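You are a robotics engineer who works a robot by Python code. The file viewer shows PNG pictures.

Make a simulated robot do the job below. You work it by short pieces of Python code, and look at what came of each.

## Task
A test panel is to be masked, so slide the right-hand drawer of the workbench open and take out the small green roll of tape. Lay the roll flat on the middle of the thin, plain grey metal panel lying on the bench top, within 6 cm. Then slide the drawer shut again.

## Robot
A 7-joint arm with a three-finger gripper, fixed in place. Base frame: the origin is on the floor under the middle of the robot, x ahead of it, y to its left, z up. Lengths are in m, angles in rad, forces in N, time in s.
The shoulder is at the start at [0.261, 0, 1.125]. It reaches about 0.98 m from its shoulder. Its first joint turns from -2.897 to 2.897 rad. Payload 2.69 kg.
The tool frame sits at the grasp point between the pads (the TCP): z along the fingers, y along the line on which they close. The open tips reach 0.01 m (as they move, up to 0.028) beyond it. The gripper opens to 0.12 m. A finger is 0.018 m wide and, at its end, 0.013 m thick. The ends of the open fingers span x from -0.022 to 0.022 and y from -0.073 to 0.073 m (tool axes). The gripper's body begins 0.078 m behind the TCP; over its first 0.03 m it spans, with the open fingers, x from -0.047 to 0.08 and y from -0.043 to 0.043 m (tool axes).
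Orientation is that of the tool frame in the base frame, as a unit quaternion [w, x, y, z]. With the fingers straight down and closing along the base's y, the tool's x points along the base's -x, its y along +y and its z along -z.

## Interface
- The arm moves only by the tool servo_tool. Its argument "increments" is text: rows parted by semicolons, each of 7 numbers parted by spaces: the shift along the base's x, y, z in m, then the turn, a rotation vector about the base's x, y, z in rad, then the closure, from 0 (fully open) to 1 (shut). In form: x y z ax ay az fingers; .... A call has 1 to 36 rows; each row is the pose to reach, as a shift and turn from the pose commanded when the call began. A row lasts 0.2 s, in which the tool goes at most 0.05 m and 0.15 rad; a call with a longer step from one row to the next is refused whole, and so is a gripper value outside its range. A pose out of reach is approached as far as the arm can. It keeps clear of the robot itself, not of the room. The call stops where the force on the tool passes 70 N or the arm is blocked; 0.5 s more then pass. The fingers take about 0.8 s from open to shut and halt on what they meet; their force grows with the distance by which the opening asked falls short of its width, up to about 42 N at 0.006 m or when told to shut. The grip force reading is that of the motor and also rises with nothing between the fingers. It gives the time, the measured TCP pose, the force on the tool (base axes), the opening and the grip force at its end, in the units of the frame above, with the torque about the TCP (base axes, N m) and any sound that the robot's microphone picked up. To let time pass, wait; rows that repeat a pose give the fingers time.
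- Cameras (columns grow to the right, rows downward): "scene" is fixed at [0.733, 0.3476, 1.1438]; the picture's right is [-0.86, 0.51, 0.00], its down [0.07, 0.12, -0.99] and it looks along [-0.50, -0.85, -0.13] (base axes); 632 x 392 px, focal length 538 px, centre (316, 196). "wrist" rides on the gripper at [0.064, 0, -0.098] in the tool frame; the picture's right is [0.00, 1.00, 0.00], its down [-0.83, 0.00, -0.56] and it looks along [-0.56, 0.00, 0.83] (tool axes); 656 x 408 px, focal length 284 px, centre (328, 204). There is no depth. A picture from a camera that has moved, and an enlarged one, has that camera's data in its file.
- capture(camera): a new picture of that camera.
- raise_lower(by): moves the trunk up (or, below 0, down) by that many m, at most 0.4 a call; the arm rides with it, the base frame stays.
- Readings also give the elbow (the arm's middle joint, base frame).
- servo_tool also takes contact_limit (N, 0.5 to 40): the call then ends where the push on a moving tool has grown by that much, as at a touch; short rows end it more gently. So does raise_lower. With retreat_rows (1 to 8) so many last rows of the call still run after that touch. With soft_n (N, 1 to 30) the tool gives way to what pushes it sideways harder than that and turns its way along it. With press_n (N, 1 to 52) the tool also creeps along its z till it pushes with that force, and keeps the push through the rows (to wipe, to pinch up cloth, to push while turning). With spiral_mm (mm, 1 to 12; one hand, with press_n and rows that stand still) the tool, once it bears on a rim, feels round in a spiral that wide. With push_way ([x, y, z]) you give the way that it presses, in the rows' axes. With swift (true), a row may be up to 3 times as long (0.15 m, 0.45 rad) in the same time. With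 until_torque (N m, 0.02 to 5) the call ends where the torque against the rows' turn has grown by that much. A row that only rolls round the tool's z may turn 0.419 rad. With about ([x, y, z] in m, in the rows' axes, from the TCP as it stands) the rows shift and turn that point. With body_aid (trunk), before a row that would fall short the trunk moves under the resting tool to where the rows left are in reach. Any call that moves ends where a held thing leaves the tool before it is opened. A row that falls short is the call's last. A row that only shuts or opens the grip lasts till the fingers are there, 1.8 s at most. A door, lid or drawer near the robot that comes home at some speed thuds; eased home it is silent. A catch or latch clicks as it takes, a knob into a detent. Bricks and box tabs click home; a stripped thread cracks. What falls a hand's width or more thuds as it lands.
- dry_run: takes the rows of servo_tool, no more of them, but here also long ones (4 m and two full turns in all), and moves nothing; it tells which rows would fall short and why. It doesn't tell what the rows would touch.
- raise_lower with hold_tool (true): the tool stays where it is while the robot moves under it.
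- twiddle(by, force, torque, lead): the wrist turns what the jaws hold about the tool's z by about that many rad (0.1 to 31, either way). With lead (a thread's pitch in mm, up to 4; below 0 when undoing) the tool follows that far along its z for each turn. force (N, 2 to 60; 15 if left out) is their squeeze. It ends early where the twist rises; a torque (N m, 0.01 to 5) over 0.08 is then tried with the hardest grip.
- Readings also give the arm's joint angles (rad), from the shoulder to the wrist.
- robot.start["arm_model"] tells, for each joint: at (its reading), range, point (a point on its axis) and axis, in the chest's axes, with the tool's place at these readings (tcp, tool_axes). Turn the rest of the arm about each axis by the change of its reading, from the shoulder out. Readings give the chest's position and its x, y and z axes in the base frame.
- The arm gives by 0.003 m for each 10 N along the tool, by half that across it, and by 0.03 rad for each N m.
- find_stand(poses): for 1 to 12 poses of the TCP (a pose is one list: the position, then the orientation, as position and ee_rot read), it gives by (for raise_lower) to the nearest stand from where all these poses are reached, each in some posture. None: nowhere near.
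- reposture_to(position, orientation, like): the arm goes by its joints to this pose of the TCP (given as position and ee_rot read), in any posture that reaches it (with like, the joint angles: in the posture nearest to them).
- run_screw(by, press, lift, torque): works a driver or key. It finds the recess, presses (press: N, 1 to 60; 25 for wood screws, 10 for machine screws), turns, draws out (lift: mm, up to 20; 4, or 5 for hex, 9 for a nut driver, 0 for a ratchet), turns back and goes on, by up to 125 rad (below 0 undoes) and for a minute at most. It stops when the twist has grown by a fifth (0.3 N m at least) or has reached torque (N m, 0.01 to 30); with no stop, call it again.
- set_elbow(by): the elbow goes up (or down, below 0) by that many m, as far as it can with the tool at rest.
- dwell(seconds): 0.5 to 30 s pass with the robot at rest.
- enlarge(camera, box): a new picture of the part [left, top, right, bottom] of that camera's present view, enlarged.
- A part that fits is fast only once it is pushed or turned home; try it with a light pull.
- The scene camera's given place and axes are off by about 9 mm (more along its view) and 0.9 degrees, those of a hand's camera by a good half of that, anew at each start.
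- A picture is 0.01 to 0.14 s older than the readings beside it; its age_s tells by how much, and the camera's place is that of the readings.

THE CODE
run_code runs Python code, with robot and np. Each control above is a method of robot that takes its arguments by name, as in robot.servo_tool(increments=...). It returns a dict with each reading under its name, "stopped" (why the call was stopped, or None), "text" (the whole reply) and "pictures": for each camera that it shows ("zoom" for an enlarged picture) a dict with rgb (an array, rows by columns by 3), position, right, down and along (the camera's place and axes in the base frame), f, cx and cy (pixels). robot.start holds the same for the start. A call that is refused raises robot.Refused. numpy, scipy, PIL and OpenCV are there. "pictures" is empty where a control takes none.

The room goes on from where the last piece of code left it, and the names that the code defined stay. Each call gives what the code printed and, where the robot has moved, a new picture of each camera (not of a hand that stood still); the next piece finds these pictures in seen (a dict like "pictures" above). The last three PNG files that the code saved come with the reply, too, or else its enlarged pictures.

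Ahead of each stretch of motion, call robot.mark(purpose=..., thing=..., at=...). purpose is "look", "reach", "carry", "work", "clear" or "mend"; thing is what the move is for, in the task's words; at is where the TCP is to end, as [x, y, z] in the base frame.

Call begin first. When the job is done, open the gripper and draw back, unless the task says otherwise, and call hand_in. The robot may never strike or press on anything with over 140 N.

Request:
begin()

```text
The code runs in /workdir/runs/start0.
t: 0.0
position: [0.4504, -0.3151, 1.1075]
ee_rot: [0.0, 0.0, 1.0, 0.0]
wrist_force: [0.2, 0.5, -0.3]
ft_torque: [-0.01, -0.02, 0.01]
grip_width: 0.1199
gripper_force: 0.0
joint angles: [0.696, 0.063, -0.346, 2.129, 0.026, 0.953, -1.058]
elbow: [0.2991, -0.0479, 1.5128]
trunk travel left (down, up): [-0.421, 0.165]
chest position: [0.261, -0.0008, 1.1246]
chest axes: [[1.0, 0.0002, -0.0006], [-0.0002, 1.0, 0.0003], [0.0006, -0.0003, 1.0]]
at 0 s; pictures: scene, wrist
```

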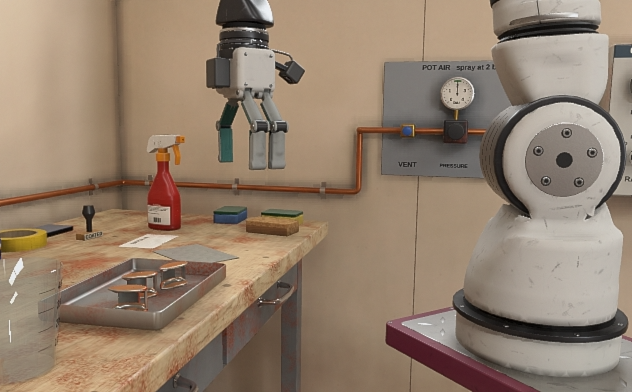

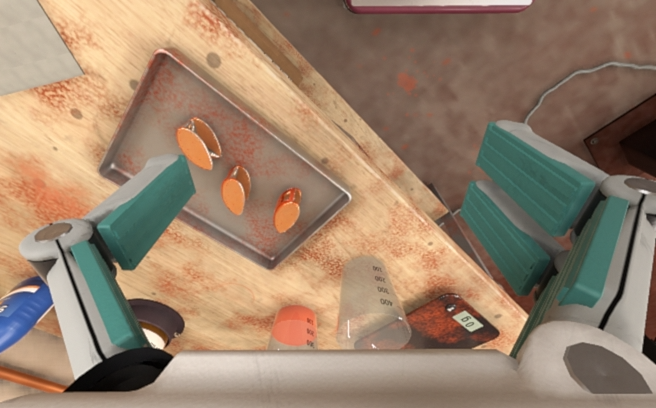

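```python
import numpy as np
from PIL import Image
s=robot.start
print({k:v for k,v in s.items() if k not in('pictures',)})
for k,p in s['pictures'].items():
    print(k,{a:b for a,b in p.items() if a!='rgb'})
r=robot.enlarge(camera='scene',box=[130,190,350,330])
print({a:b for a,b in r['pictures']['zoom'].items() if a!='rgb'}, r['pictures']['zoom']['rgb'].shape)
r=robot.enlarge(camera='scene',box=[130,252,350,392])
```

```text
{'stopped': None, 'text': 't: 0.0\nposition: [0.4504, -0.3151, 1.1075]\nee_rot: [0.0, 0.0, 1.0, 0.0]\nwrist_force: [0.2, 0.5, -0.3]\nft_torque: [-0.01, -0.02, 0.01]\ngrip_width: 0.1199\ngripper_force: 0.0\njoint angles: [0.696, 0.063, -0.346, 2.129, 0.026, 0.953, -1.058]\nelbow: [0.2991, -0.0479, 1.5128]\ntrunk travel left (down, up): [-0.421, 0.165]\nchest position: [0.261, -0.0008, 1.1246]\nchest axes: [[1.0, 0.0002, -0.0006], [-0.0002, 1.0, 0.0003], [0.0006, -0.0003, 1.0]]', 't': 0.0, 'position': [0.4504, -0.3151, 1.1075], 'ee_rot': [0.0, 0.0, 1.0, 0.0], 'wrist_force': [0.2, 0.5, -0.3], 'ft_torque': [-0.01, -0.02, 0.01], 'grip_width': 0.1199, 'gripper_force': 0.0, 'joint angles': [0.696, 0.063, -0.346, 2.129, 0.026, 0.953, -1.058], 'elbow': [0.2991, -0.0479, 1.5128], 'trunk travel left (down, up)': [-0.421, 0.165], 'chest position': [0.261, -0.0008, 1.1246], 'chest axes': [[1.0, 0.0002, -0.0006], [-0.0002, 1.0, 0.0003], [0.0006, -0.0003, 1.0]], 'arm_model': {'at': [0.69621, 0.06336, -0.34592, 2.1286, 0.02635, 0.95365, -1.0568], 'range': [[-2.86234, 2.86234], [-1.46608, 2.05949], [-2.56563, 2.56563], [0.03491, 2.56563], [-2.86234, 2.86234], [-2.00713, 2.00713], [-3.00197, 3.00197]], 'point': [[-0.0006, 0.0003, -0.1564], [-0.0007, 0.0003, 0.0014], [0.005, -0.0044, 0.1188], [0.0375, -0.0487, 0.3906], [0.094, -0.1467, 0.3576], [0.1889, -0.3146, 0.2208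], [0.189, -0.3146, 0.1508]], 'axis': [[0.0006, -0.0003, -1.0], [0.6413, 0.7673, 0.0002], [0.0479, -0.0403, 0.998], [0.863, 0.5048, -0.0211], [0.4014, -0.7102, -0.5783], [0.8707, 0.4918, 0.0004], [0.0005, -0.0002, -1.0]], 'slides': [False, False, False, False, False, False, False], 'tcp': [0.189, -0.3147, -0.0146], 'tool_axes': [[-1.0, -0.0002, -0.0005], [-0.0002, 1.0, -0.0002], [0.0005, -0.0002, -1.0]]}}
scene {'position': array([0.733 , 0.3476, 1.1438]), 'right': array([-0.8624,  0.5062,  0.    ]), 'down': array([ 0.0682,  0.1162, -0.9909]), 'along': array([-0.5016, -0.8546, -0.1348]), 'f': 538.5, 'cx': 316.0, 'cy': 196.0, 'age_s': 0.071}
wrist {'position': array([ 0.3869, -0.316 ,  1.2054]), 'right': array([-0.0046,  1.    ,  0.0012]), 'down': array([0.8318, 0.0032, 0.5552]), 'along': array([ 0.5551,  0.0035, -0.8317]), 'f': 284.2, 'cx': 328.0, 'cy': 204.0, 'age_s': 0.073}
{'position': array([0.733 , 0.3476, 1.1438]), 'right': array([-0.8624,  0.5062,  0.    ]), 'down': array([ 0.0682,  0.1162, -0.9909]), 'along': array([-0.5016, -0.8546, -0.1348]), 'f': 1507.8, 'cx': 528.8, 'cy': 16.8, 'age_s': 0.071} (392, 632, 3)
at 0 s; pictures: 002_zoom.png, 003_zoom.png
```

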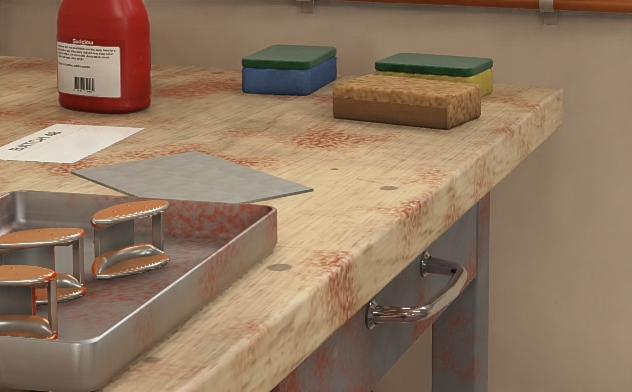

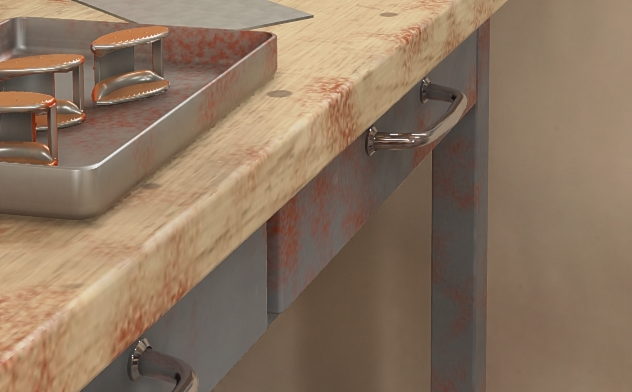

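```python
def ray(p,u,v):
    d=np.array(p['along'])+np.array(p['right'])*(u-p['cx'])/p['f']+np.array(p['down'])*(v-p['cy'])/p['f']
    return np.array(p['position']),d/np.linalg.norm(d)
def tri(*rs):
    A=np.zeros((3,3));b=np.zeros(3)
    for o,d in rs:
        M=np.eye(3)-np.outer(d,d);A+=M;b+=M@o
    x=np.linalg.solve(A,b)
    return x,[round(float(np.linalg.norm(np.cross(x-o,d))),4) for o,d in rs]
def onz(p,u,v,z):
    o,d=ray(p,u,v);return o+d*(z-o[2])/d[2]
def proj(p,x):
    q=np.array(x)-p['position'];a=q@p['along']
    return np.array([p['cx']+p['f']*(q@p['right'])/a,p['cy']+p['f']*(q@p['down'])/a])
np.set_printoptions(precision=4,suppress=True)
S0=s['pictures']['scene'];W0=s['pictures']['wrist']
Z1=robot.enlarge(camera='scene',box=[130,190,350,330])['pictures']['zoom']
print('knot',tri(ray(W0,213,60),ray(Z1,279,267)))
print('tray corner',tri(ray(W0,163,48),ray(Z1,275,207)))
print('tray corner2',tri(ray(W0,351,195),ray(S0,158,313)))
print('panel',tri(ray(W0,84,74),ray(Z1,313,188)))
Zw1=robot.enlarge(camera='wrist',box=[0,0,328,204])['pictures']['zoom']
Zw2=robot.enlarge(camera='wrist',box=[300,100,560,300])['pictures']['zoom']
Z3=robot.enlarge(camera='scene',box=[0,190,250,392])['pictures']['zoom']
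```

```text
knot (array([ 0.4312, -0.4343,  0.8869]), [0.0061, 0.0061])
tray corner (array([ 0.419 , -0.4692,  0.9118]), [0.0067, 0.0067])
tray corner2 (array([ 0.5756, -0.2888,  0.9125]), [0.0059, 0.0059])
panel (array([ 0.4097, -0.5135,  0.9268]), [0.0273, 0.0273])
at 0 s; pictures: 005_zoom.png, 006_zoom.png, 007_zoom.png
```

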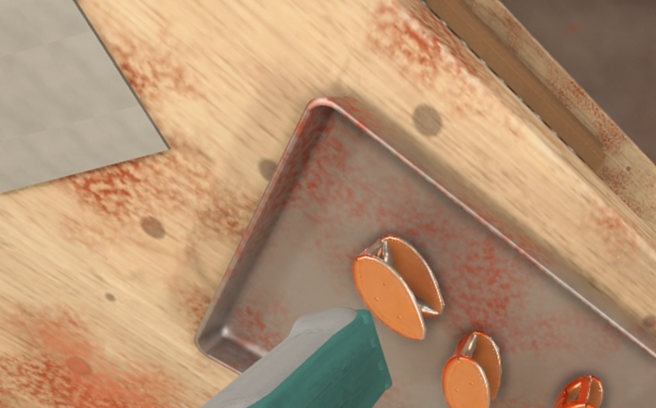

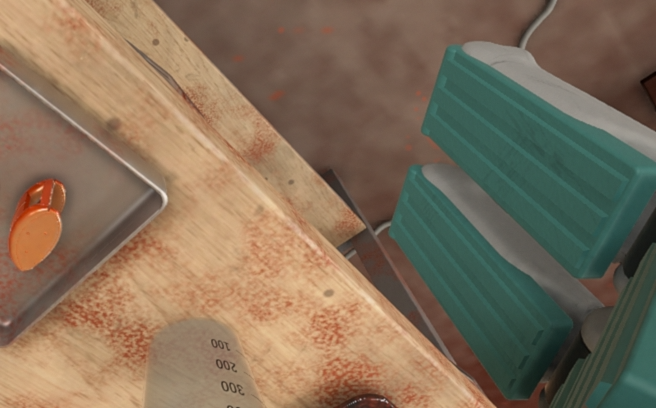

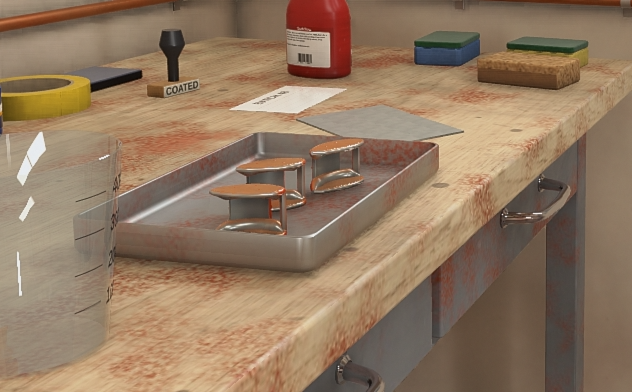

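```python
zb=0.885
for nm,pts in [('edgeW',[(Zw1,425,5),(Zw1,640,205),(Zw2,110,40),(Zw2,335,250),(Zw2,480,395)]),('edgeS',[(Z1,562,90),(Z1,420,200),(Z1,190,385)]),
  ('panel',[(Z1,71,172),(Z1,196,151),(Z1,313,189),(Zw1,168,149),(Zw1,75,0),(Zw1,0,193)]),('knot',[(Zw1,427,120),(Z1,279,267)])]:
    print(nm)
    for p,u,v in pts: print('  ',onz(p,u,v,zb))
Z4=robot.enlarge(camera='scene',box=[230,265,330,328])['pictures']['zoom']
Z5=robot.enlarge(camera='scene',box=[190,80,330,180])['pictures']['zoom']
```

```text
edgeW
   [ 0.3783 -0.4219  0.885 ]
   [ 0.4672 -0.324   0.885 ]
   [ 0.4859 -0.3207  0.885 ]
   [ 0.6318 -0.165   0.885 ]
   [ 0.7848 -0.0103  0.885 ]
edgeS
   [ 0.0011 -0.8379  0.885 ]
   [ 0.2958 -0.5418  0.885 ]
   [ 0.533 -0.298  0.885]
panel
   [ 0.4786 -0.7413  0.885 ]
   [ 0.3788 -0.7619  0.885 ]
   [ 0.3464 -0.6061  0.885 ]
   [ 0.44   -0.5688  0.885 ]
   [ 0.3772 -0.5817  0.885 ]
   [ 0.4624 -0.6698  0.885 ]
knot
   [ 0.4259 -0.4314  0.885 ]
   [ 0.4325 -0.4474  0.885 ]
at 0 s; pictures: 008_zoom.png, 009_zoom.png
```

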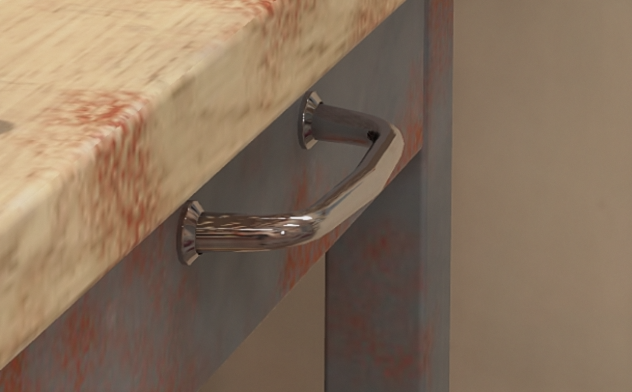

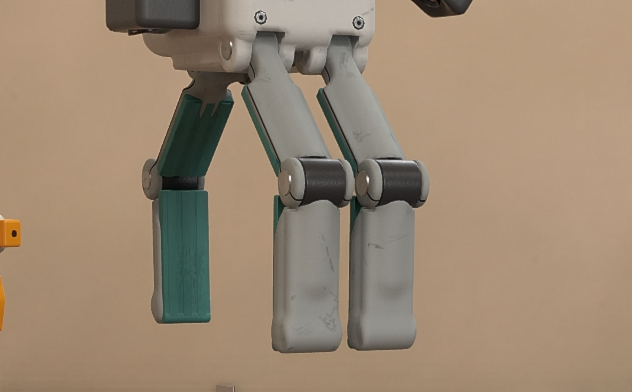

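```python
T=np.array(s['position'])
for d in [(0.009,-0.06,-0.01),(-0.009,-0.06,-0.01),(0.022,0.073,-0.01),(-0.022,0.073,-0.01),(0.022,0.06,-0.01)]:
    print(d,proj(Z5,T+d))
a=np.radians(45.3); e=np.array([np.cos(a),np.sin(a),0]); n=np.array([-np.sin(a),np.cos(a),0])
def onplane(p,u,v,nn,c):
    o,d=ray(p,u,v);return o+d*(c-o@nn)/(d@nn)
c0=np.array([0.3783,-0.4219,0])@n;print(c0)
for off in (0.01,0.02,0.03,0.04):
    A=onplane(Z4,190,232,n,c0-off);B=onplane(Z4,310,120,n,c0-off)
    print(off,A,B,np.linalg.norm(A-B))
    A2=onz(Z4,310,230,A[2]);B2=onz(Z4,392,135,B[2]);print('   ',A2,B2,(A2-A)@n,(B2-B)@n)
for z in (0.8,0.85,0.9):
    print(z,onz(S0,387,323,z),onz(S0,454,305,z),onz(S0,512,390,z),onz(W0,345,5,z),onz(W0,530,5,z))
```

```text
(0.009, -0.06, -0.01) [175.2842 297.2805]
(-0.009, -0.06, -0.01) [222.056  295.7613]
(0.022, 0.073, -0.01) [292.5509 321.5826]
(-0.022, 0.073, -0.01) [421.4546 316.4596]
(0.022, 0.06, -0.01) [275.3862 318.9603]
-0.5656576660819047
0.01 [ 0.382  -0.4324  0.8525] [ 0.311  -0.5042  0.8529] 0.10099245415955448
    [ 0.354  -0.4178  0.8525] [ 0.2971 -0.4792  0.8529] 0.030103430214216607 0.027411048677767613
0.02 [ 0.3703 -0.4585  0.8427] [ 0.2969 -0.5326  0.8432] 0.10436852880560968
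    [ 0.3414 -0.4434  0.8427] [ 0.2825 -0.5068  0.8432] 0.031109757155682077 0.02832737205294383
0.03 [ 0.3585 -0.4845  0.833 ] [ 0.2827 -0.5611  0.8334] 0.10774460345166449
    [ 0.3287 -0.469   0.833 ] [ 0.268  -0.5345  0.8334] 0.03211608409714805 0.02924369542811985
0.04 [ 0.3468 -0.5106  0.8233] [ 0.2686 -0.5896  0.8237] 0.11112067809771957
    [ 0.316  -0.4946  0.8233] [ 0.2534 -0.5621  0.8237] 0.03312241103861372 0.030160018803295635
0.8 [ 0.1739 -0.3619  0.8   ] [ 0.0064 -0.3714  0.8   ] [ 0.1801 -0.0918  0.8   ] [ 0.3777 -0.2957  0.8   ] [ 0.3767 -0.0793  0.8   ]
0.85 [ 0.2552 -0.2587  0.85  ] [ 0.1121 -0.2668  0.85  ] [ 0.2605 -0.0279  0.85  ] [ 0.3789 -0.2982  0.85  ] [ 0.378  -0.1085  0.85  ]
0.9 [ 0.3365 -0.1555  0.9   ] [ 0.2177 -0.1623  0.9   ] [0.3409 0.036  0.9   ] [ 0.38   -0.3007  0.9   ] [ 0.3792 -0.1377  0.9   ]
at 0 s; pictures: none, as the robot has not moved
```

```python
Zw3=robot.enlarge(camera='wrist',box=[290,90,420,220])['pictures']['zoom']
Z6=robot.enlarge(camera='scene',box=[110,290,220,392])['pictures']['zoom']
Z7=robot.enlarge(camera='scene',box=[140,225,280,300])['pictures']['zoom']
```

```text
at 0 s; pictures: 010_zoom.png, 011_zoom.png, 012_zoom.png
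```

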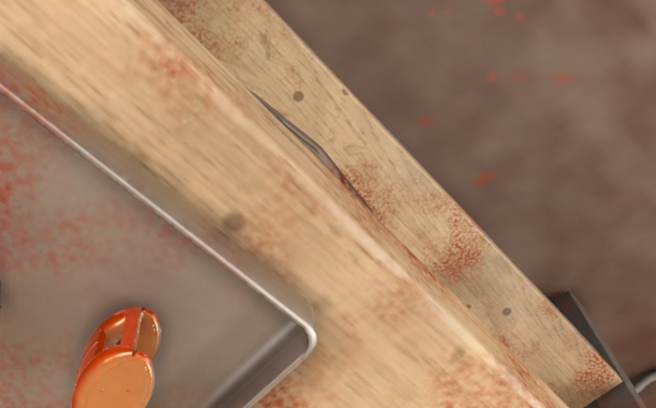

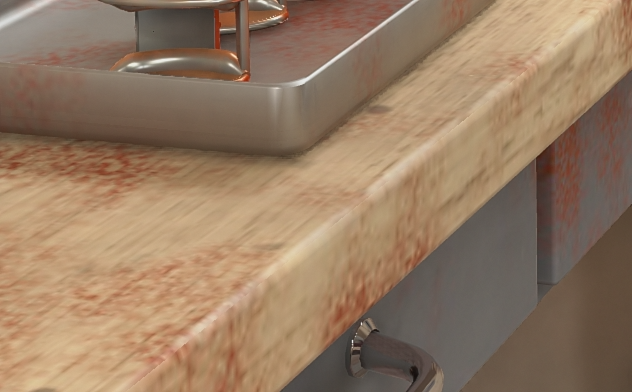

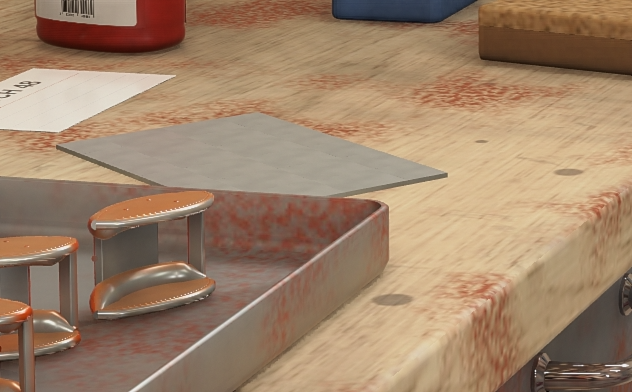

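```python
from scipy.optimize import least_squares
from scipy.spatial.transform import Rotation as Ro
def corr(p,c):
    M=np.array([p['right'],p['down'],p['along']]).T
    M2=M@Ro.from_rotvec(c[3:6]).as_matrix()
    q=dict(p);q['position']=np.array(p['position'])+M@c[:3];q['right'],q['down'],q['along']=M2.T
    return q
# observations: name -> list of (kind,pic,u,v,sigma px)
obs={'A':[('w',Zw1,427,120,1.5),('s',Z7,392,299,2)],
'B':[('w',Zw3,233,222,2),('s',Z6,379,109,2)],
'C':[('w',Zw3,457,353,3),('s',Z6,267,246,3)],
'D':[('w',Zw2,328,293,2),('s',Z6,40,392,4)],
't1':[('w',Zw1,318,100,5),('s',Z7,383,202,8)],
't2':[('w',Zw3,314,338,5),('s',Z6,295,85,8)]}
ontop=['A','B','C','D']
known=[('s',Z5,162,323,T+(0.009,-0.06,-0.01),5),('s',Z5,210,323,T+(-0.009,-0.06,-0.01),5),('s',Z5,283,352,T+(0.022,0.071,-0.01),5),('s',Z5,415,349,T+(-0.022,0.071,-0.01),5)]
def ba():
    names=list(obs)
    x0=np.concatenate([np.zeros(12),[0.885]]+[tri(*[ray(o[1],o[2],o[3]) for o in obs[k]])[0] for k in names])
    def res(x):
        C={'s':x[:6],'w':x[6:12]};r=list(x[:6]/[.005,.005,.008,.009,.009,.009])+list(x[6:12]/[.003,.003,.0045,.005,.005,.005])
        for i,k in enumerate(names):
            X=x[13+3*i:16+3*i]
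            for kd,p,u,v,sg in obs[k]: r+=list((proj(corr(p,C[kd]),X)-(u,v))/sg)
            if k in ontop: r.append((X[2]-x[12])/0.0003)
        for kd,p,u,v,X,sg in known: r+=list((proj(corr(p,C[kd]),X)-(u,v))/sg)
        return np.array(r)
    R=least_squares(res,x0);x=R.x
    sd=np.sqrt(np.diag(np.linalg.inv(R.jac.T@R.jac)))
    print('cost',R.cost,'cs',x[:6],'cw',x[6:12],'zb',x[12],sd[12])
    return x[:6],x[6:12],x[12],{k:x[13+3*i:16+3*i] for i,k in enumerate(names)}
cs,cw,zb,P=ba();print(P)
cS=lambda p:corr(p,cs); cW=lambda p:corr(p,cw)
for nm,pts in [('edgeW',[(cW(Zw3),130,0),(cW(Zw3),400,275),(cW(Zw3),530,405),(cW(Zw2),480,395)]),('edgeS',[(cS(Z1),562,90),(cS(Z1),420,200),(cS(Z6),385,185),(cS(Z6),150,370)]),
  ('panel',[(cS(Z7),56,146),(cS(Z7),257,112),(cS(Z7),447,174),(cW(Zw1),168,149),(cW(Zw1),75,0),(cW(Zw1),0,193)])]:
    print(nm)
    for p,u,v in pts: X=onz(p,u,v,zb);print('  ',X,X@n,X@e)
for off in (0.02,0.03,0.04,0.05,0.06):
    c=-0.57-off
    A=onplane(cS(Z4),190,232,n,c);B=onplane(cS(Z4),310,120,n,c)
    L=onplane(cS(Z6),360,345,n,c)
    print(off,A,B,np.linalg.norm(A-B),'L',L,L@e,'sliver',[(round(X@n,4),round(X@e,4)) for X in [onz(cW(Zw3),u,v,L[2]) for u,v in [(255,95),(322,148),(375,215)]]])
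```

```text
cost 6.411868577618663 cs [-0.0022 -0.0058  0.0027  0.0065  0.0079 -0.0085] cw [-0.0024  0.0054  0.0021 -0.005  -0.0013 -0.0019] zb 0.9007318692651998 0.00256423224344945
{'A': array([ 0.4318, -0.4296,  0.9008]), 'B': array([ 0.5372, -0.3217,  0.9007]), 'C': array([ 0.5971, -0.2294,  0.9007]), 'D': array([ 0.6665, -0.171 ,  0.9007]), 't1': array([ 0.4208, -0.4662,  0.9257]), 't2': array([ 0.5731, -0.291 ,  0.9251])}
edgeW
   [ 0.4586 -0.3552  0.9007] -0.5758464010135964 0.07007740225699516
   [ 0.5597 -0.2568  0.9007] -0.5784394243030895 0.21119668310640338
   [ 0.6227 -0.1944  0.9007] -0.5793364697921914 0.29978087987963226
   [ 0.7754 -0.0256  0.9007] -0.5691556186045028 0.5272195511985751
edgeS
   [-0.0067 -0.8326  0.9007] -0.5808848893092206 -0.5965360184920322
   [ 0.2952 -0.527   0.9007] -0.5805368763435381 -0.16695870856785672
   [ 0.555  -0.2563  0.9007] -0.5747596171261592 0.2082457982335921
   [ 0.6411 -0.1693  0.9007] -0.5747670014988835 0.33058392660372315
panel
   [ 0.4755 -0.7162  0.9007] -0.8417224940115441 -0.17461389477352465
   [ 0.3766 -0.7409  0.9007] -0.7888375646628323 -0.2617650102316964
   [ 0.3455 -0.5876  0.9007] -0.658864175596123 -0.1746092139774754
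   [ 0.4451 -0.561   0.9007] -0.7110058518759207 -0.08563430118821502
   [ 0.385  -0.5731  0.9007] -0.6768133746630823 -0.13656320030216967
   [ 0.4667 -0.6581  0.9007] -0.7946154877180867 -0.13945267852562643
0.02 [ 0.3503 -0.4848  0.8439] [ 0.2731 -0.5628  0.8446] 0.10976734991862887 L [ 0.5589 -0.274   0.8425] 0.1983947073947809 sliver [(np.float64(-0.5814), np.float64(0.1346)), (np.float64(-0.5772), np.float64(0.1709)), (np.float64(-0.5814), np.float64(0.2106))]
0.03 [ 0.338  -0.5115  0.8341] [ 0.2583 -0.592   0.8348] 0.11330256696304397 L [ 0.5533 -0.2939  0.8326] 0.18031112286762943 sliver [(np.float64(-0.5836), np.float64(0.1369)), (np.float64(-0.5792), np.float64(0.1742)), (np.float64(-0.5835), np.float64(0.2149))]
0.04 [ 0.3256 -0.5382  0.8243] [ 0.2434 -0.6212  0.825 ] 0.1168377840074588 L [ 0.5477 -0.3138  0.8227] 0.16222753834047787 sliver [(np.float64(-0.5857), np.float64(0.1392)), (np.float64(-0.5812), np.float64(0.1775)), (np.float64(-0.5856), np.float64(0.2193))]
0.05 [ 0.3133 -0.5649  0.8144] [ 0.2286 -0.6504  0.8152] 0.12037300105187405 L [ 0.5421 -0.3336  0.8128] 0.14414395381332634 sliver [(np.float64(-0.5878), np.float64(0.1415)), (np.float64(-0.5832), np.float64(0.1807)), (np.float64(-0.5877), np.float64(0.2236))]
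0.06 [ 0.301  -0.5915  0.8046] [ 0.2138 -0.6796  0.8054] 0.12390821809628913 L [ 0.5365 -0.3535  0.803 ] 0.126060369286175 sliver [(np.float64(-0.5899), np.float64(0.1438)), (np.float64(-0.5852), np.float64(0.184)), (np.float64(-0.5899), np.float64(0.228))]
at 0 s; pictures: none, as the robot has not moved
```

```python
up=np.array([0,0,1.])
print('divider',onplane(cS(Z6),537,200,n,-0.63)@e, onplane(cS(Z6),537,283,n,-0.63), 'far end',onplane(cS(Z4),422,148,n,-0.63),onplane(cS(Z4),422,148,n,-0.63)@e)
print('under edge',onplane(cS(Z4),200,185,n,-0.575),onplane(cS(Z6),450,232,n,-0.575))
def Rq(q): return Ro.from_quat([q[1],q[2],q[3],q[0]])
def qR(R): q=R.as_quat();return [q[3],q[0],q[1],q[2]]
def Rhandle(t):
    t=np.radians(t);z=-n*np.cos(t)-up*np.sin(t);x=-e;return Ro.from_matrix(np.array([x,np.cross(z,x),z]).T)
def rows(p0,R0,L):
    return '; '.join(' '.join('%.5f'%v for v in list(np.array(p)-p0)+list((R*R0.inv()).as_rotvec())+[g]) for p,R,g in L)
H=np.array([0.230,-0.609,0.805])
p0=np.array(s['position']);R0=Rq(s['ee_rot'])
for t in (15,25,35):
    Rh=Rhandle(t);zt=Rh.as_matrix()[:,2]
    pre=H-0.09*zt
    L=[(np.array([0.25,-0.44,1.0]),Ro.from_rotvec((Rh*R0.inv()).as_rotvec()*.6)*R0,0.3),(pre,Rh,.6),(H,Rh,.6)]+[(H+n*d,Rh,1) for d in (.1,.15,.2,.25,.3,.35)]
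    print(t,robot.dry_run(increments=rows(p0,R0,L))['text'])
```

```text
divider -0.02855768207687321 [ 0.4285 -0.4626  0.7581] far end [ 0.112  -0.7825  0.7522] -0.4773855940393382
under edge [ 0.3632 -0.4505  0.8692] [ 0.5246 -0.2874  0.8675]
15 every row is in reach
25 every row is in reach
35 would fall short: row 5, 6, 7, 8, 9 (row 5: joint 1, 7 at its end (1 is at the shoulder); short by 0.047 m and 0.0 rad; another posture of the arm reaches the last pose; with body_aid the robot looks for a place from which the rows are in reach)
at 0 s; pictures: scene, wrist
```

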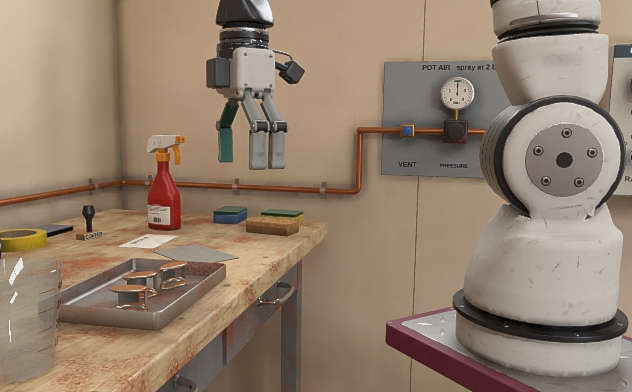

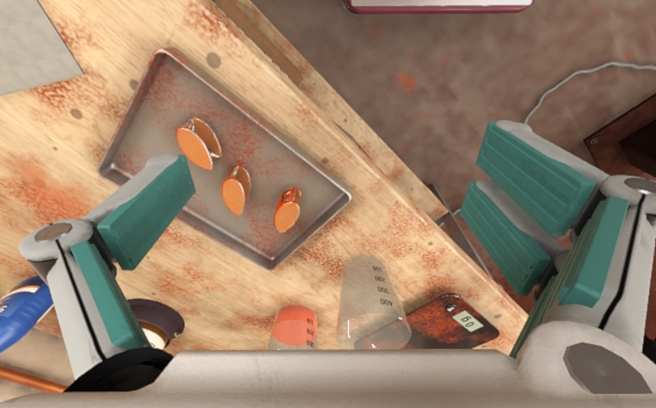

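```python
from scipy.interpolate import PchipInterpolator, CubicSpline
from scipy.spatial.transform import Slerp, RotationSpline
cmd={'p':p0.copy(),'R':R0,'g':0.0}
def plan(wps,step=0.04,rstep=0.12,frm=None,ease=True):
    f=frm or cmd
    Ps=np.array([f['p']]+[w[0] for w in wps],float);Rs=Ro.concatenate([f['R']]+[w[1] for w in wps]);G=np.array([f['g']]+[w[2] for w in wps])
    d=[max(np.linalg.norm(Ps[i+1]-Ps[i])/step,(Rs[i+1]*Rs[i].inv()).magnitude()/rstep,1e-3) for i in range(len(wps))]
    u=np.concatenate([[0],np.cumsum(d)])
    # interpolate in bench axes so that no overshoot occurs
    B=np.array([e,n,up]);fp=PchipInterpolator(u,Ps@B.T);fr=Slerp(u,Rs)
    uu=np.linspace(0,u[-1],600);pp=fp(uu);rr=fr(uu)
    dl=np.maximum(np.linalg.norm(np.diff(pp,axis=0),axis=1)/step,(rr[1:]*rr[:-1].inv()).magnitude()/rstep)
    l=np.concatenate([[0],np.cumsum(dl)]);Lt=l[-1]
    N=int(np.ceil(Lt))
    while True:
        w=np.array([min(1,(i+1)/2.5,(N-i)/2.5) for i in range(N)]) if ease else np.ones(N)
        if w.max()/w.sum()*Lt<=1.0:break
        N+=1
    ll=np.cumsum(w)/w.sum()*Lt;us=np.clip(np.interp(ll,l,uu),0,u[-1])
    return [(fp(x)@B,fr(x),float(np.interp(x,u,G))) for x in us]
def show(r):
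    print({k:r.get(k) for k in ('stopped','t','position','ee_rot','wrist_force','ft_torque','grip_width','gripper_force','joint angles','elbow')})
def run(L,verbose=False,**kw):
    global last
    r=robot.servo_tool(increments=rows(cmd['p'],cmd['R'],L),**kw);last=r
    if r['stopped'] or 'soft_n' in kw or 'press_n' in kw or np.linalg.norm(np.array(r['position'])-L[-1][0])>0.004:
        cmd.update(p=np.array(r['position']),R=Rq(r['ee_rot']),g=L[-1][2])
    else: cmd.update(p=np.array(L[-1][0]),R=L[-1][1],g=L[-1][2])
    print(r['text'])
    return r
def dry(L): print(robot.dry_run(increments=rows(cmd['p'],cmd['R'],L))['text'])
Rh=Rhandle(20);zt=Rh.as_matrix()[:,2]
pre=H-0.11*zt
L=plan([(pre,Rh,0.55)]);print(len(L),pre);dry(L)
robot.mark(purpose='reach',thing='handle of the right-hand drawer',at=list(map(float,H)))
r=run(L)
```

```text
14 [ 0.1565 -0.5363  0.8426]
every row is in reach
t: 6.3
position: [0.1553, -0.5376, 0.8429]
ee_rot: [0.222, -0.316, 0.756, -0.529]
wrist_force: [-0.6, -0.4, 0.2]
ft_torque: [0.04, 0.0, -0.01]
grip_width: 0.0531
gripper_force: 0.1
joint angles: [2.763, 1.337, 0.735, 1.868, -1.977, -0.541, -1.283]
elbow: [-0.0918, -0.1674, 1.188]
joints allow a turn about the tool's z of: [4.363, -1.92]
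trunk travel left (down, up): [-0.421, 0.165]
chest position: [0.2605, -0.0003, 1.1232]
chest axes: [[1.0, 0.0, -0.0001], [0.0, 1.0, 0.0006], [0.0001, -0.0006, 1.0]]
at 6 s; pictures: scene, wrist
```

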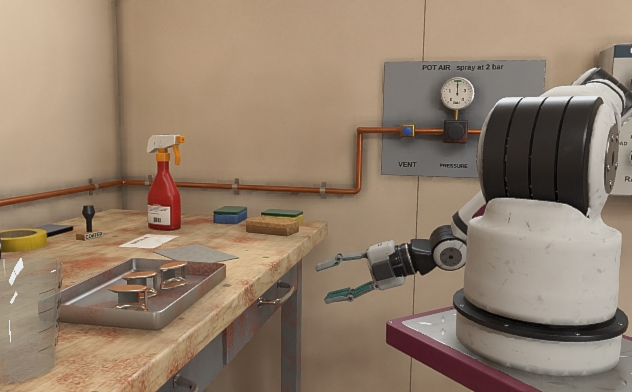

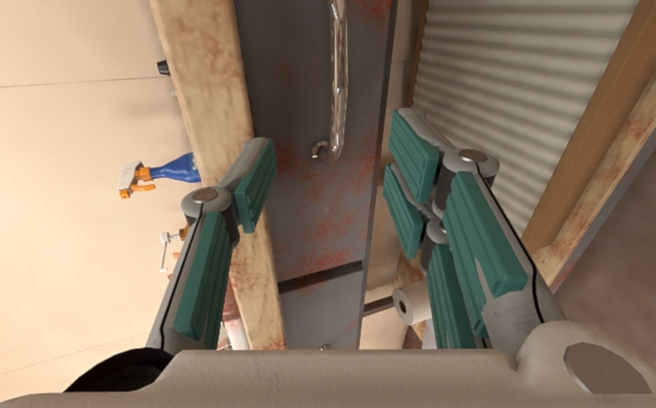

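```python
W1=seen['wrist'];S1=seen['scene'];r1=last
Zw4=robot.enlarge(camera='wrist',box=[200,0,480,174])['pictures']['zoom']
Zw5=robot.enlarge(camera='wrist',box=[230,230,430,354])['pictures']['zoom']
Z8=robot.enlarge(camera='scene',box=[245,240,385,327])['pictures']['zoom']
```

```text
at 6 s; pictures: 020_zoom.png, 021_zoom.png, 022_zoom.png
```

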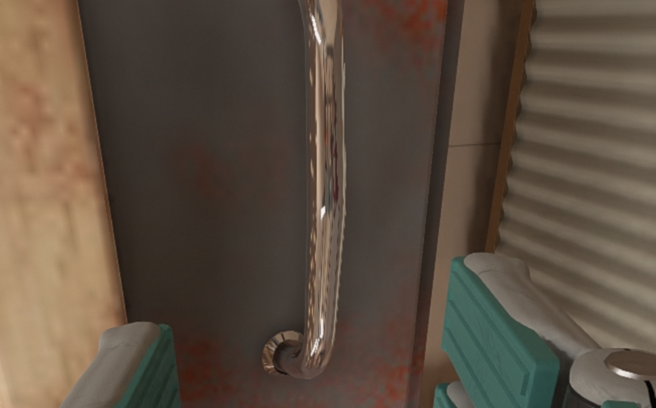

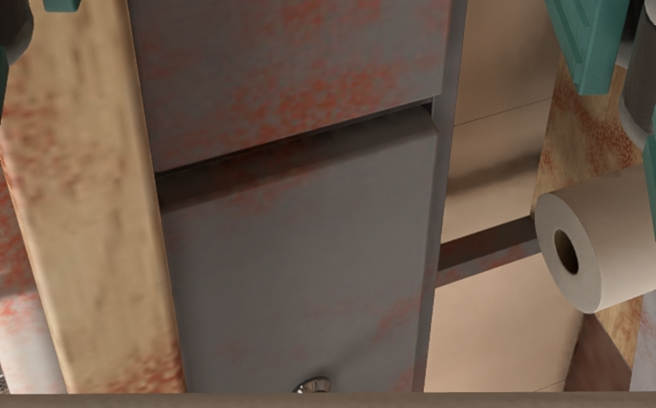

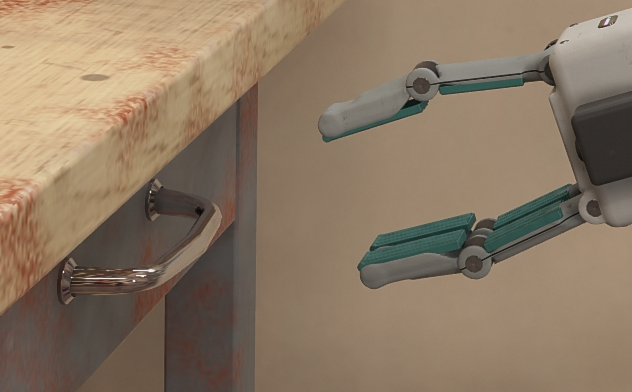

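```python
obs['fl']=[('w',Zw4,286,354,2),('s',Z4,187,232,2.5)]
obs['dc']=[('w',Zw5,441,95,2),('s',Z6,553,283,3)]
obs['dc2']=[('w',Zw5,438,132,3),('s',Z6,537,302,3)]
obs['fl2']=[('w',Zw5,313,392,3),('s',Z6,358,346,3)]
cs,cw,zb,P=ba()
def enz(X): return np.array([X@e,X@n,X[2]])
for k,X in P.items(): print(k,X,enz(X))
zf=P['fl'][2]
print('far flange',enz(onz(cS(Z4),308,120,zf)))
for u,v in [(305,231),(335,205),(365,178),(390,138)]: print('bar s',enz(onz(cS(Z4),u,v,zf)))
for u,v in [(316,355),(322,290),(327,210),(326,130),(325,50),(321,0)]: print('bar w',enz(onz(cW(Zw4),u,v,zf)))
zz=P['dc'][2]
print('bottom edge w',[enz(onz(cW(p),u,v,zz)) for p,u,v in [(Zw4,448,0),(Zw4,408,405),(Zw5,441,95),(Zw5,413,390)]])
print('bottom edge s',[enz(onz(cS(p),u,v,zz)) for p,u,v in [(Z4,422,148),(Z4,205,385),(Z6,553,283),(Z6,450,388)]])
```

```text
cost 7.300690684826666 cs [-0.0023 -0.0063  0.0002  0.0058  0.0087 -0.0119] cw [-0.0033  0.0045  0.0021 -0.0033 -0.0034  0.0001] zb 0.8989276171745835 0.0014377499217551658
A [ 0.4304 -0.4312  0.899 ] [-0.0038 -0.6093  0.899 ]
B [ 0.5364 -0.3231  0.899 ] [ 0.1476 -0.6086  0.899 ]
C [ 0.5966 -0.2307  0.8989] [ 0.2556 -0.5863  0.8989]
D [ 0.6664 -0.1722  0.8989] [ 0.3463 -0.5949  0.8989]
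t1 [ 0.4193 -0.4679  0.9242] [-0.0376 -0.6272  0.9242]
t2 [ 0.5725 -0.2925  0.9234] [ 0.1948 -0.6127  0.9234]
fl [ 0.2949 -0.6041  0.7991] [-0.2219 -0.6346  0.7991]
dc [ 0.4093 -0.49    0.7412] [-0.0604 -0.6356  0.7412]
dc2 [ 0.4227 -0.4749  0.7415] [-0.0403 -0.6345  0.7415]
fl2 [ 0.5347 -0.3592  0.7978] [ 0.1208 -0.6327  0.7978]
far flange [-0.3495 -0.6347  0.7991]
bar s [-0.2326 -0.5982  0.7991]
bar s [-0.2605 -0.5968  0.7991]
bar s [-0.2908 -0.5956  0.7991]
bar s [-0.3369 -0.6004  0.7991]
bar w [-0.2349 -0.6021  0.7991]
bar w [-0.2597 -0.5978  0.7991]
bar w [-0.2851 -0.5952  0.7991]
bar w [-0.3066 -0.5975  0.7991]
bar w [-0.326  -0.5996  0.7991]
bar w [-0.3373 -0.6033  0.7991]
bottom edge w [array([-0.3389, -0.636 ,  0.7412]), array([-0.189 , -0.634 ,  0.7412]), array([-0.0606, -0.6354,  0.7412]), array([ 0.1533, -0.6324,  0.7412])]
bottom edge s [array([-0.509 , -0.6372,  0.7412]), array([-0.2393, -0.6345,  0.7412]), array([-0.0607, -0.6358,  0.7412]), array([ 0.0398, -0.6372,  0.7412])]
at 6 s; pictures: none, as the robot has not moved
```

```python
def B(ee,nn,z): return e*ee+n*nn+up*z
H=B(-0.286,-0.596,0.799);G=H-0.008*zt
L=plan([(G-0.04*zt,Rh,0.66),(G,Rh,0.66)],step=0.025)
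dry(L+[(G+n*d,Rh,1) for d in np.arange(0.03,0.34,0.03)])
robot.mark(purpose='reach',thing='handle of the right-hand drawer',at=list(map(float,G)))
r=run(L+[(G,Rh,1.0)])
Z9=robot.enlarge(camera='scene',box=[245,240,385,327])['pictures']['zoom']
```

```text
every row is in reach
t: 8.8
position: [0.2165, -0.618, 0.7986]
ee_rot: [0.222, -0.316, 0.758, -0.526]
wrist_force: [-1.0, 2.0, -5.2]
ft_torque: [-0.03, -0.04, -0.06]
grip_width: 0.0105
gripper_force: 42.0
joint angles: [2.564, 1.496, 0.796, 1.655, -1.932, -0.447, -1.281]
elbow: [-0.0503, -0.2358, 1.1274]
joints allow a turn about the tool's z of: [4.363, -2.443]
trunk travel left (down, up): [-0.421, 0.165]
chest position: [0.2606, -0.0016, 1.1228]
chest axes: [[1.0, 0.0, -0.0003], [0.0, 1.0, 0.0011], [0.0003, -0.0011, 1.0]]
at 9 s; pictures: scene, wrist, 025_zoom.png
```

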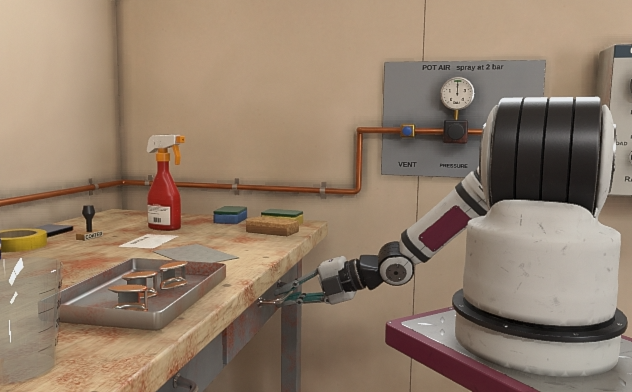

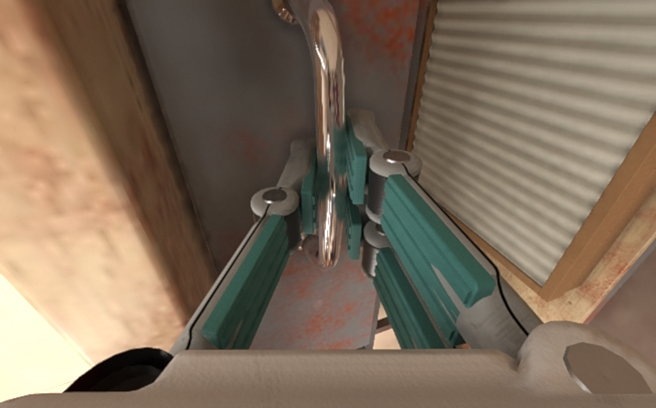

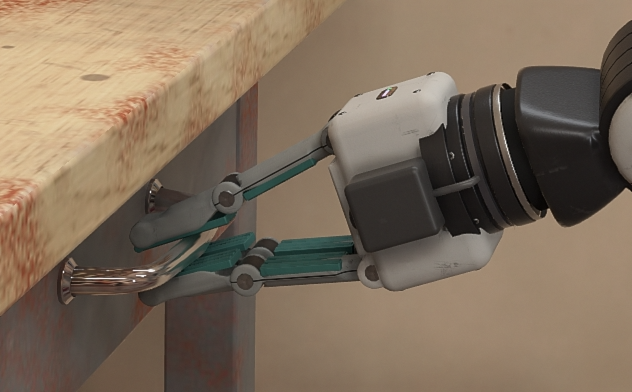

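```python
a2=np.radians(45.5); n2=np.array([-np.sin(a2),np.cos(a2),0])
G0=np.array(last['position'])
L=plan([(G+n2*0.22,Rh,1.0)],step=0.018);print(len(L));dry(L)
robot.mark(purpose='work',thing='right-hand drawer',at=list(map(float,G+n2*0.22)))
r=run(L,soft_n=10)
print(enz(np.array(r['position'])-G0))
Z10=robot.enlarge(camera='scene',box=[200,240,440,389])['pictures']['zoom']
```

```text
14
every row is in reach
t: 12.1
position: [0.064, -0.4638, 0.7998]
ee_rot: [0.222, -0.313, 0.756, -0.531]
wrist_force: [5.5, 0.7, -8.8]
ft_torque: [0.11, -0.07, -0.03]
grip_width: 0.0105
gripper_force: 41.9
joint angles: [2.847, 1.337, 0.515, 1.772, -2.133, -0.805, -1.237]
elbow: [-0.1036, -0.1323, 1.1828]
joints allow a turn about the tool's z of: [4.363, -1.745]
trunk travel left (down, up): [-0.421, 0.165]
chest position: [0.2605, -0.0013, 1.1229]
chest axes: [[1.0, 0.0, -0.0002], [0.0, 1.0, 0.0008], [0.0002, -0.0008, 1.0]]
[0.0023 0.2169 0.0012]
at 12 s; pictures: scene, wrist, 029_zoom.png
```

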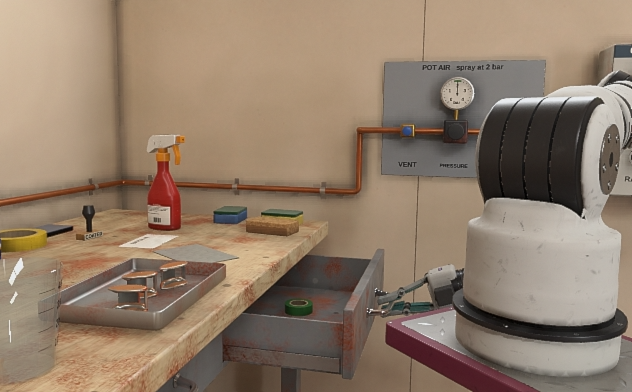

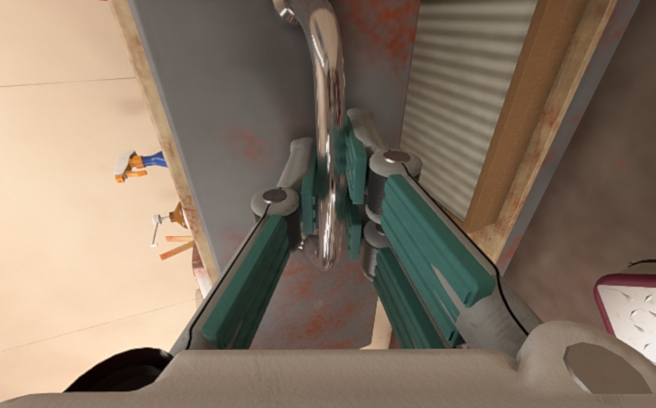

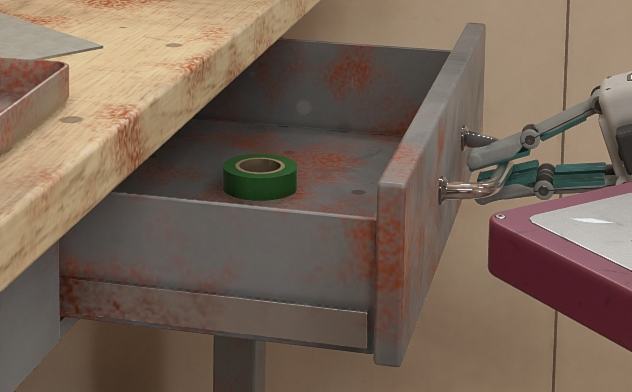

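```python
Gopen=np.array(last['position']);Ropen=Rq(last['ee_rot'])
Z11=robot.enlarge(camera='scene',box=[250,275,355,340])['pictures']['zoom']
nf=-0.635+0.217
print('front top corners',enz(onplane(cS(Z10),405,185,n,nf)),enz(onplane(cS(Z10),485,24,n,nf)),enz(onplane(cS(Z10),402,366,n,nf)))
print('inner far floor',enz(onplane(cS(Z10),402,137,n,nf-0.02)),'far wall top',enz(onplane(cS(Z10),449,51,n,nf-0.02)),'near wall top',enz(onplane(cS(Z10),377,219,n,nf-0.02)))
for zfl in (0.75,0.755,0.76,0.765):
    a_=onz(cS(Z10),223.5,188,zfl);b_=onz(cS(Z10),297,188,zfl);c_=(a_+b_)/2
    top=onplane(cS(Z10),260,165,e,c_@e)
    print(zfl,enz(c_),np.linalg.norm(a_-b_),top[2]-zfl)
```

```text
front top corners [-0.072  -0.418   0.8539] [-0.4885 -0.418   0.8631] [-0.0763 -0.418   0.734 ]
inner far floor [-0.1749 -0.438   0.8515] far wall top [-0.4018 -0.438   0.8576] near wall top [-0.0874 -0.438   0.8244]
0.75 [-0.3246 -0.5808  0.75  ] 0.06064543033623098 0.019614931402881064
0.755 [-0.311 -0.577  0.755] 0.05988730728587002 0.019369726915991925
0.76 [-0.2974 -0.5732  0.76  ] 0.059129184235509155 0.019124522429102675
0.765 [-0.2838 -0.5694  0.765 ] 0.05837106118514829 0.018879317942213425
at 12 s; pictures: 031_zoom.png
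```

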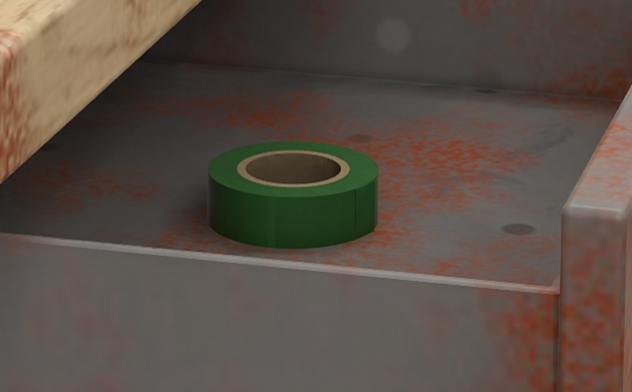

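```python
print('plate corner',tri(ray(cW(seen['wrist']),597,279),ray(cS(Z10),494,215)))
tgt=cmd['p']+n*0.09
L=plan([(tgt,cmd['R'],1.0)],step=0.012);print(len(L))
d=robot.dry_run(increments=rows(cmd['p'],cmd['R'],L))['text'];print(d)
if d.startswith('every'):
    robot.mark(purpose='work',thing='right-hand drawer',at=list(map(float,tgt)))
    r=run(L,soft_n=10,contact_limit=14)
    print(enz(np.array(r['position'])-G0))
    Z12=robot.enlarge(camera='scene',box=[220,240,460,389])['pictures']['zoom']
```

```text
plate corner (array([ 0.0492, -0.4403,  0.7525]), [0.0403, 0.0403])
10
every row is in reach
t: 16.2
position: [-0.001, -0.3991, 0.7997]
ee_rot: [0.223, -0.312, 0.755, -0.532]
wrist_force: [6.2, 2.2, -7.3]
ft_torque: [0.09, -0.04, -0.01]
grip_width: 0.0105
gripper_force: 41.8
joint angles: [2.878, 1.283, 0.33, 1.719, -2.162, -1.026, -1.25]
elbow: [-0.1086, -0.1107, 1.2026]
joints allow a turn about the tool's z of: [4.363, -1.745]
trunk travel left (down, up): [-0.421, 0.165]
chest position: [0.2605, -0.0011, 1.1229]
chest axes: [[1.0, 0.0, -0.0002], [0.0, 1.0, 0.0006], [0.0002, -0.0006, 1.0]]
[0.0026 0.3086 0.0011]
at 16 s; pictures: scene, wrist, 034_zoom.png
```

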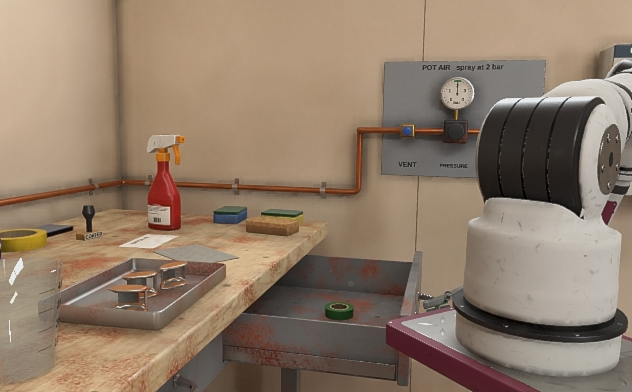

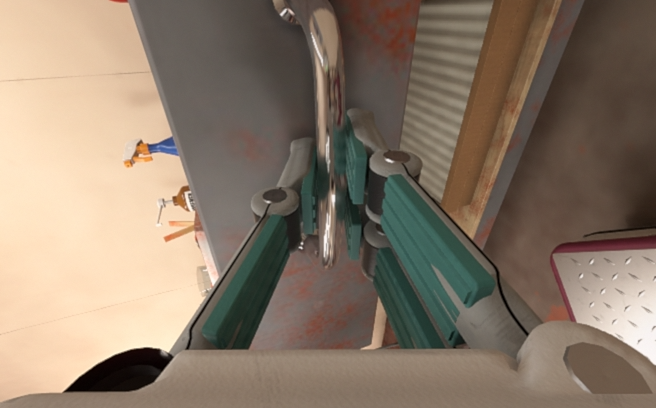

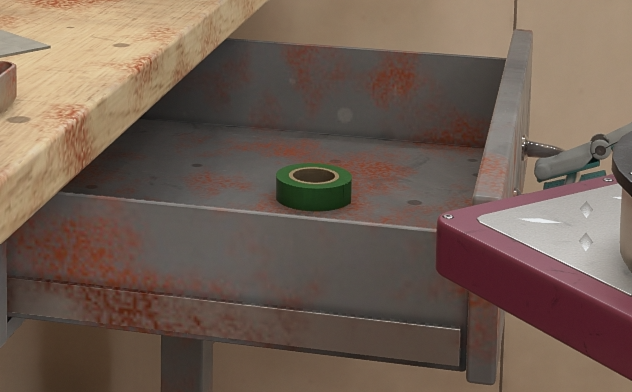

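```python
Gopen2=np.array(last['position']);Ropen2=Rq(last['ee_rot']);sh=Gopen2-Gopen
Z13=robot.enlarge(camera='scene',box=[290,280,395,345])['pictures']['zoom']
def gmask(p):
    im=p['rgb'].astype(int);return (im[...,1]>im[...,0]+12)&(im[...,1]>im[...,2]+15)
from scipy import ndimage as ndi
def gbox(p):
    m=ndi.binary_opening(gmask(p));lb,k=ndi.label(m);i=np.argmax(np.bincount(lb.ravel())[1:])+1
    ys,xs=np.nonzero(lb==i);return xs.min(),xs.max()+1,ys.min(),ys.max()+1
b1=gbox(Z11);b2=gbox(Z13);print(b1,b2)
o1,d1=ray(cS(Z11),(b1[0]+b1[1])/2,(b1[2]+b1[3])/2);o2,d2=ray(cS(Z13),(b2[0]+b2[1])/2,(b2[2]+b2[3])/2)
X,_=tri((o1+sh,d1),(o2,d2));print(X,enz(X),_)
Rd=Rhandle(90)
roll=B(-0.31,-0.485,0.78);PAN=np.array([0.41,-0.653,0.93])
for yaw in (0,-45,45,-90,90):
    Ry=Ro.from_rotvec([0,0,np.radians(yaw)])*Rd
    mid=lambda f:Ro.from_rotvec((Ry*Rh.inv()).as_rotvec()*f)*Rh
    L=[(cmd['p']-zt*0.04,Rh,.65),(B(-0.29,-0.27,0.93),mid(.4),.4),(roll+up*0.17,Ry,.3),(roll,Ry,.3),(roll+up*0.2,Ry,.3),(PAN+up*.05,Ry,.3),(PAN,Ry,.3),(PAN+up*.06,Ry,.3),(B(-0.29,-0.27,0.95),mid(.4),.4),(cmd['p']-zt*0.04,Rh,.65),(cmd['p'],Rh,.65),(G0,Rh,1)]
    print(yaw);dry(L)
```

```text
(np.int64(208), np.int64(379), np.int64(142), np.int64(248)) (np.int64(209), np.int64(383), np.int64(133), np.int64(242))
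[ 0.1055 -0.5999  0.7494] [-0.3522 -0.497   0.7494] [0.0002, 0.0002]
0
every row is in reach
-45
every row is in reach
45
every row is in reach
-90
every row is in reach
90
every row is in reach
at 16 s; pictures: scene, wrist, 036_zoom.png
```

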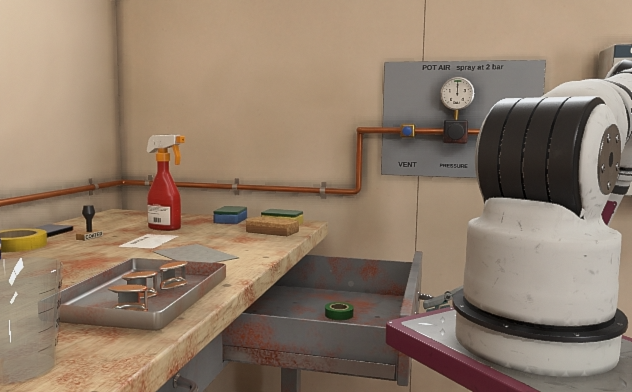

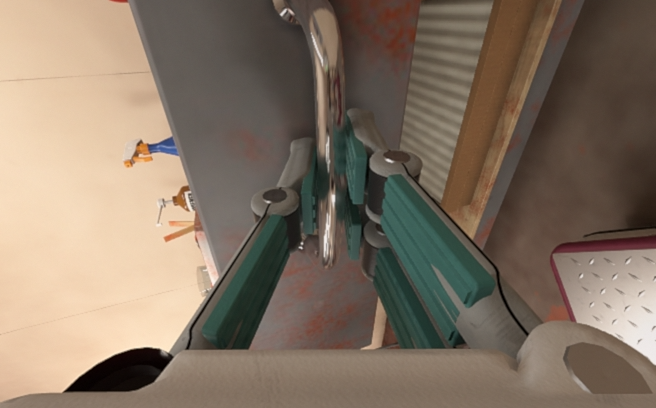

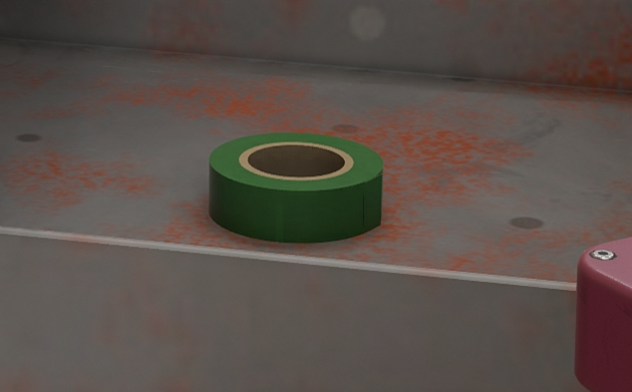

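```python
print(enz(cmd['p']))
back=cmd['p']-zt*0.04
above=B(-0.33,-0.485,0.915)
Rc=cmd['R']
L0=[(cmd['p'].copy(),Rc,0.66)]
L1=plan([(back,Rh,0.66),(B(-0.29,-0.25,0.89),Rhandle(38),0.58),(B(-0.305,-0.34,0.955),Rhandle(64),0.42),(above,Rd,0.25)],frm=dict(p=cmd['p'],R=Rc,g=0.66))
for p,R,g in L1: print(enz(p),round(g,2))
dry(L0+L1)
k=3
robot.mark(purpose='clear',thing='handle of the right-hand drawer',at=list(map(float,L1[k-1][0])))
r=run(L0+L1[:k])
if not r['stopped']:
    robot.mark(purpose='reach',thing='small green roll of tape',at=list(map(float,above)))
    r=run(L1[k:])
```

```text
[-0.2844 -0.28    0.7997]
[-0.2844 -0.2655  0.8027] 0.66
[-0.2844 -0.2424  0.815 ] 0.66
[-0.2856 -0.2438  0.8404] 0.63
[-0.2881 -0.2469  0.8714] 0.6
[-0.2907 -0.2518  0.8957] 0.57
[-0.2937 -0.2661  0.9173] 0.53
[-0.2973 -0.2895  0.9371] 0.49
[-0.3014 -0.3174  0.951 ] 0.45
[-0.3059 -0.3454  0.9549] 0.41
[-0.3111 -0.376   0.9523] 0.37
[-0.3171 -0.4105  0.9452] 0.33
[-0.3231 -0.4452  0.9336] 0.29
[-0.3277 -0.472   0.9217] 0.26
[-0.33  -0.485  0.915] 0.25
every row is in reach
t: 18.7
position: [-0.0289, -0.3754, 0.8433]
ee_rot: [0.198, -0.33, 0.787, -0.483]
wrist_force: [0.5, -0.5, 0.5]
ft_torque: [0.04, -0.01, 0.0]
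grip_width: 0.0448
gripper_force: 0.1
joint angles: [2.686, 1.079, 0.026, 1.794, -2.011, -1.176, -1.293]
elbow: [-0.0636, -0.1597, 1.275]
joints allow a turn about the tool's z of: [4.363, -1.745]
trunk travel left (down, up): [-0.421, 0.165]
chest position: [0.26, -0.0001, 1.1232]
chest axes: [[1.0, -0.0001, 0.0], [0.0001, 1.0, 0.0004], [0.0, -0.0004, 1.0]]
t: 21.4
position: [0.1105, -0.5769, 0.9171]
ee_rot: [-0.001, -0.387, 0.922, 0.002]
wrist_force: [0.1, 0.4, 0.3]
ft_torque: [-0.01, -0.01, -0.02]
grip_width: 0.0883
gripper_force: 0.1
joint angles: [1.442, 0.918, -0.621, 1.497, -2.529, -0.927, 0.096]
elbow: [0.2817, -0.3334, 1.3365]
joints allow a turn about the tool's z of: [3.142, -3.316]
trunk travel left (down, up): [-0.421, 0.165]
chest position: [0.2609, -0.0009, 1.1228]
chest axes: [[1.0, 0.0001, -0.0004], [-0.0001, 1.0, 0.001], [0.0004, -0.001, 1.0]]
at 21 s; pictures: scene, wrist
```

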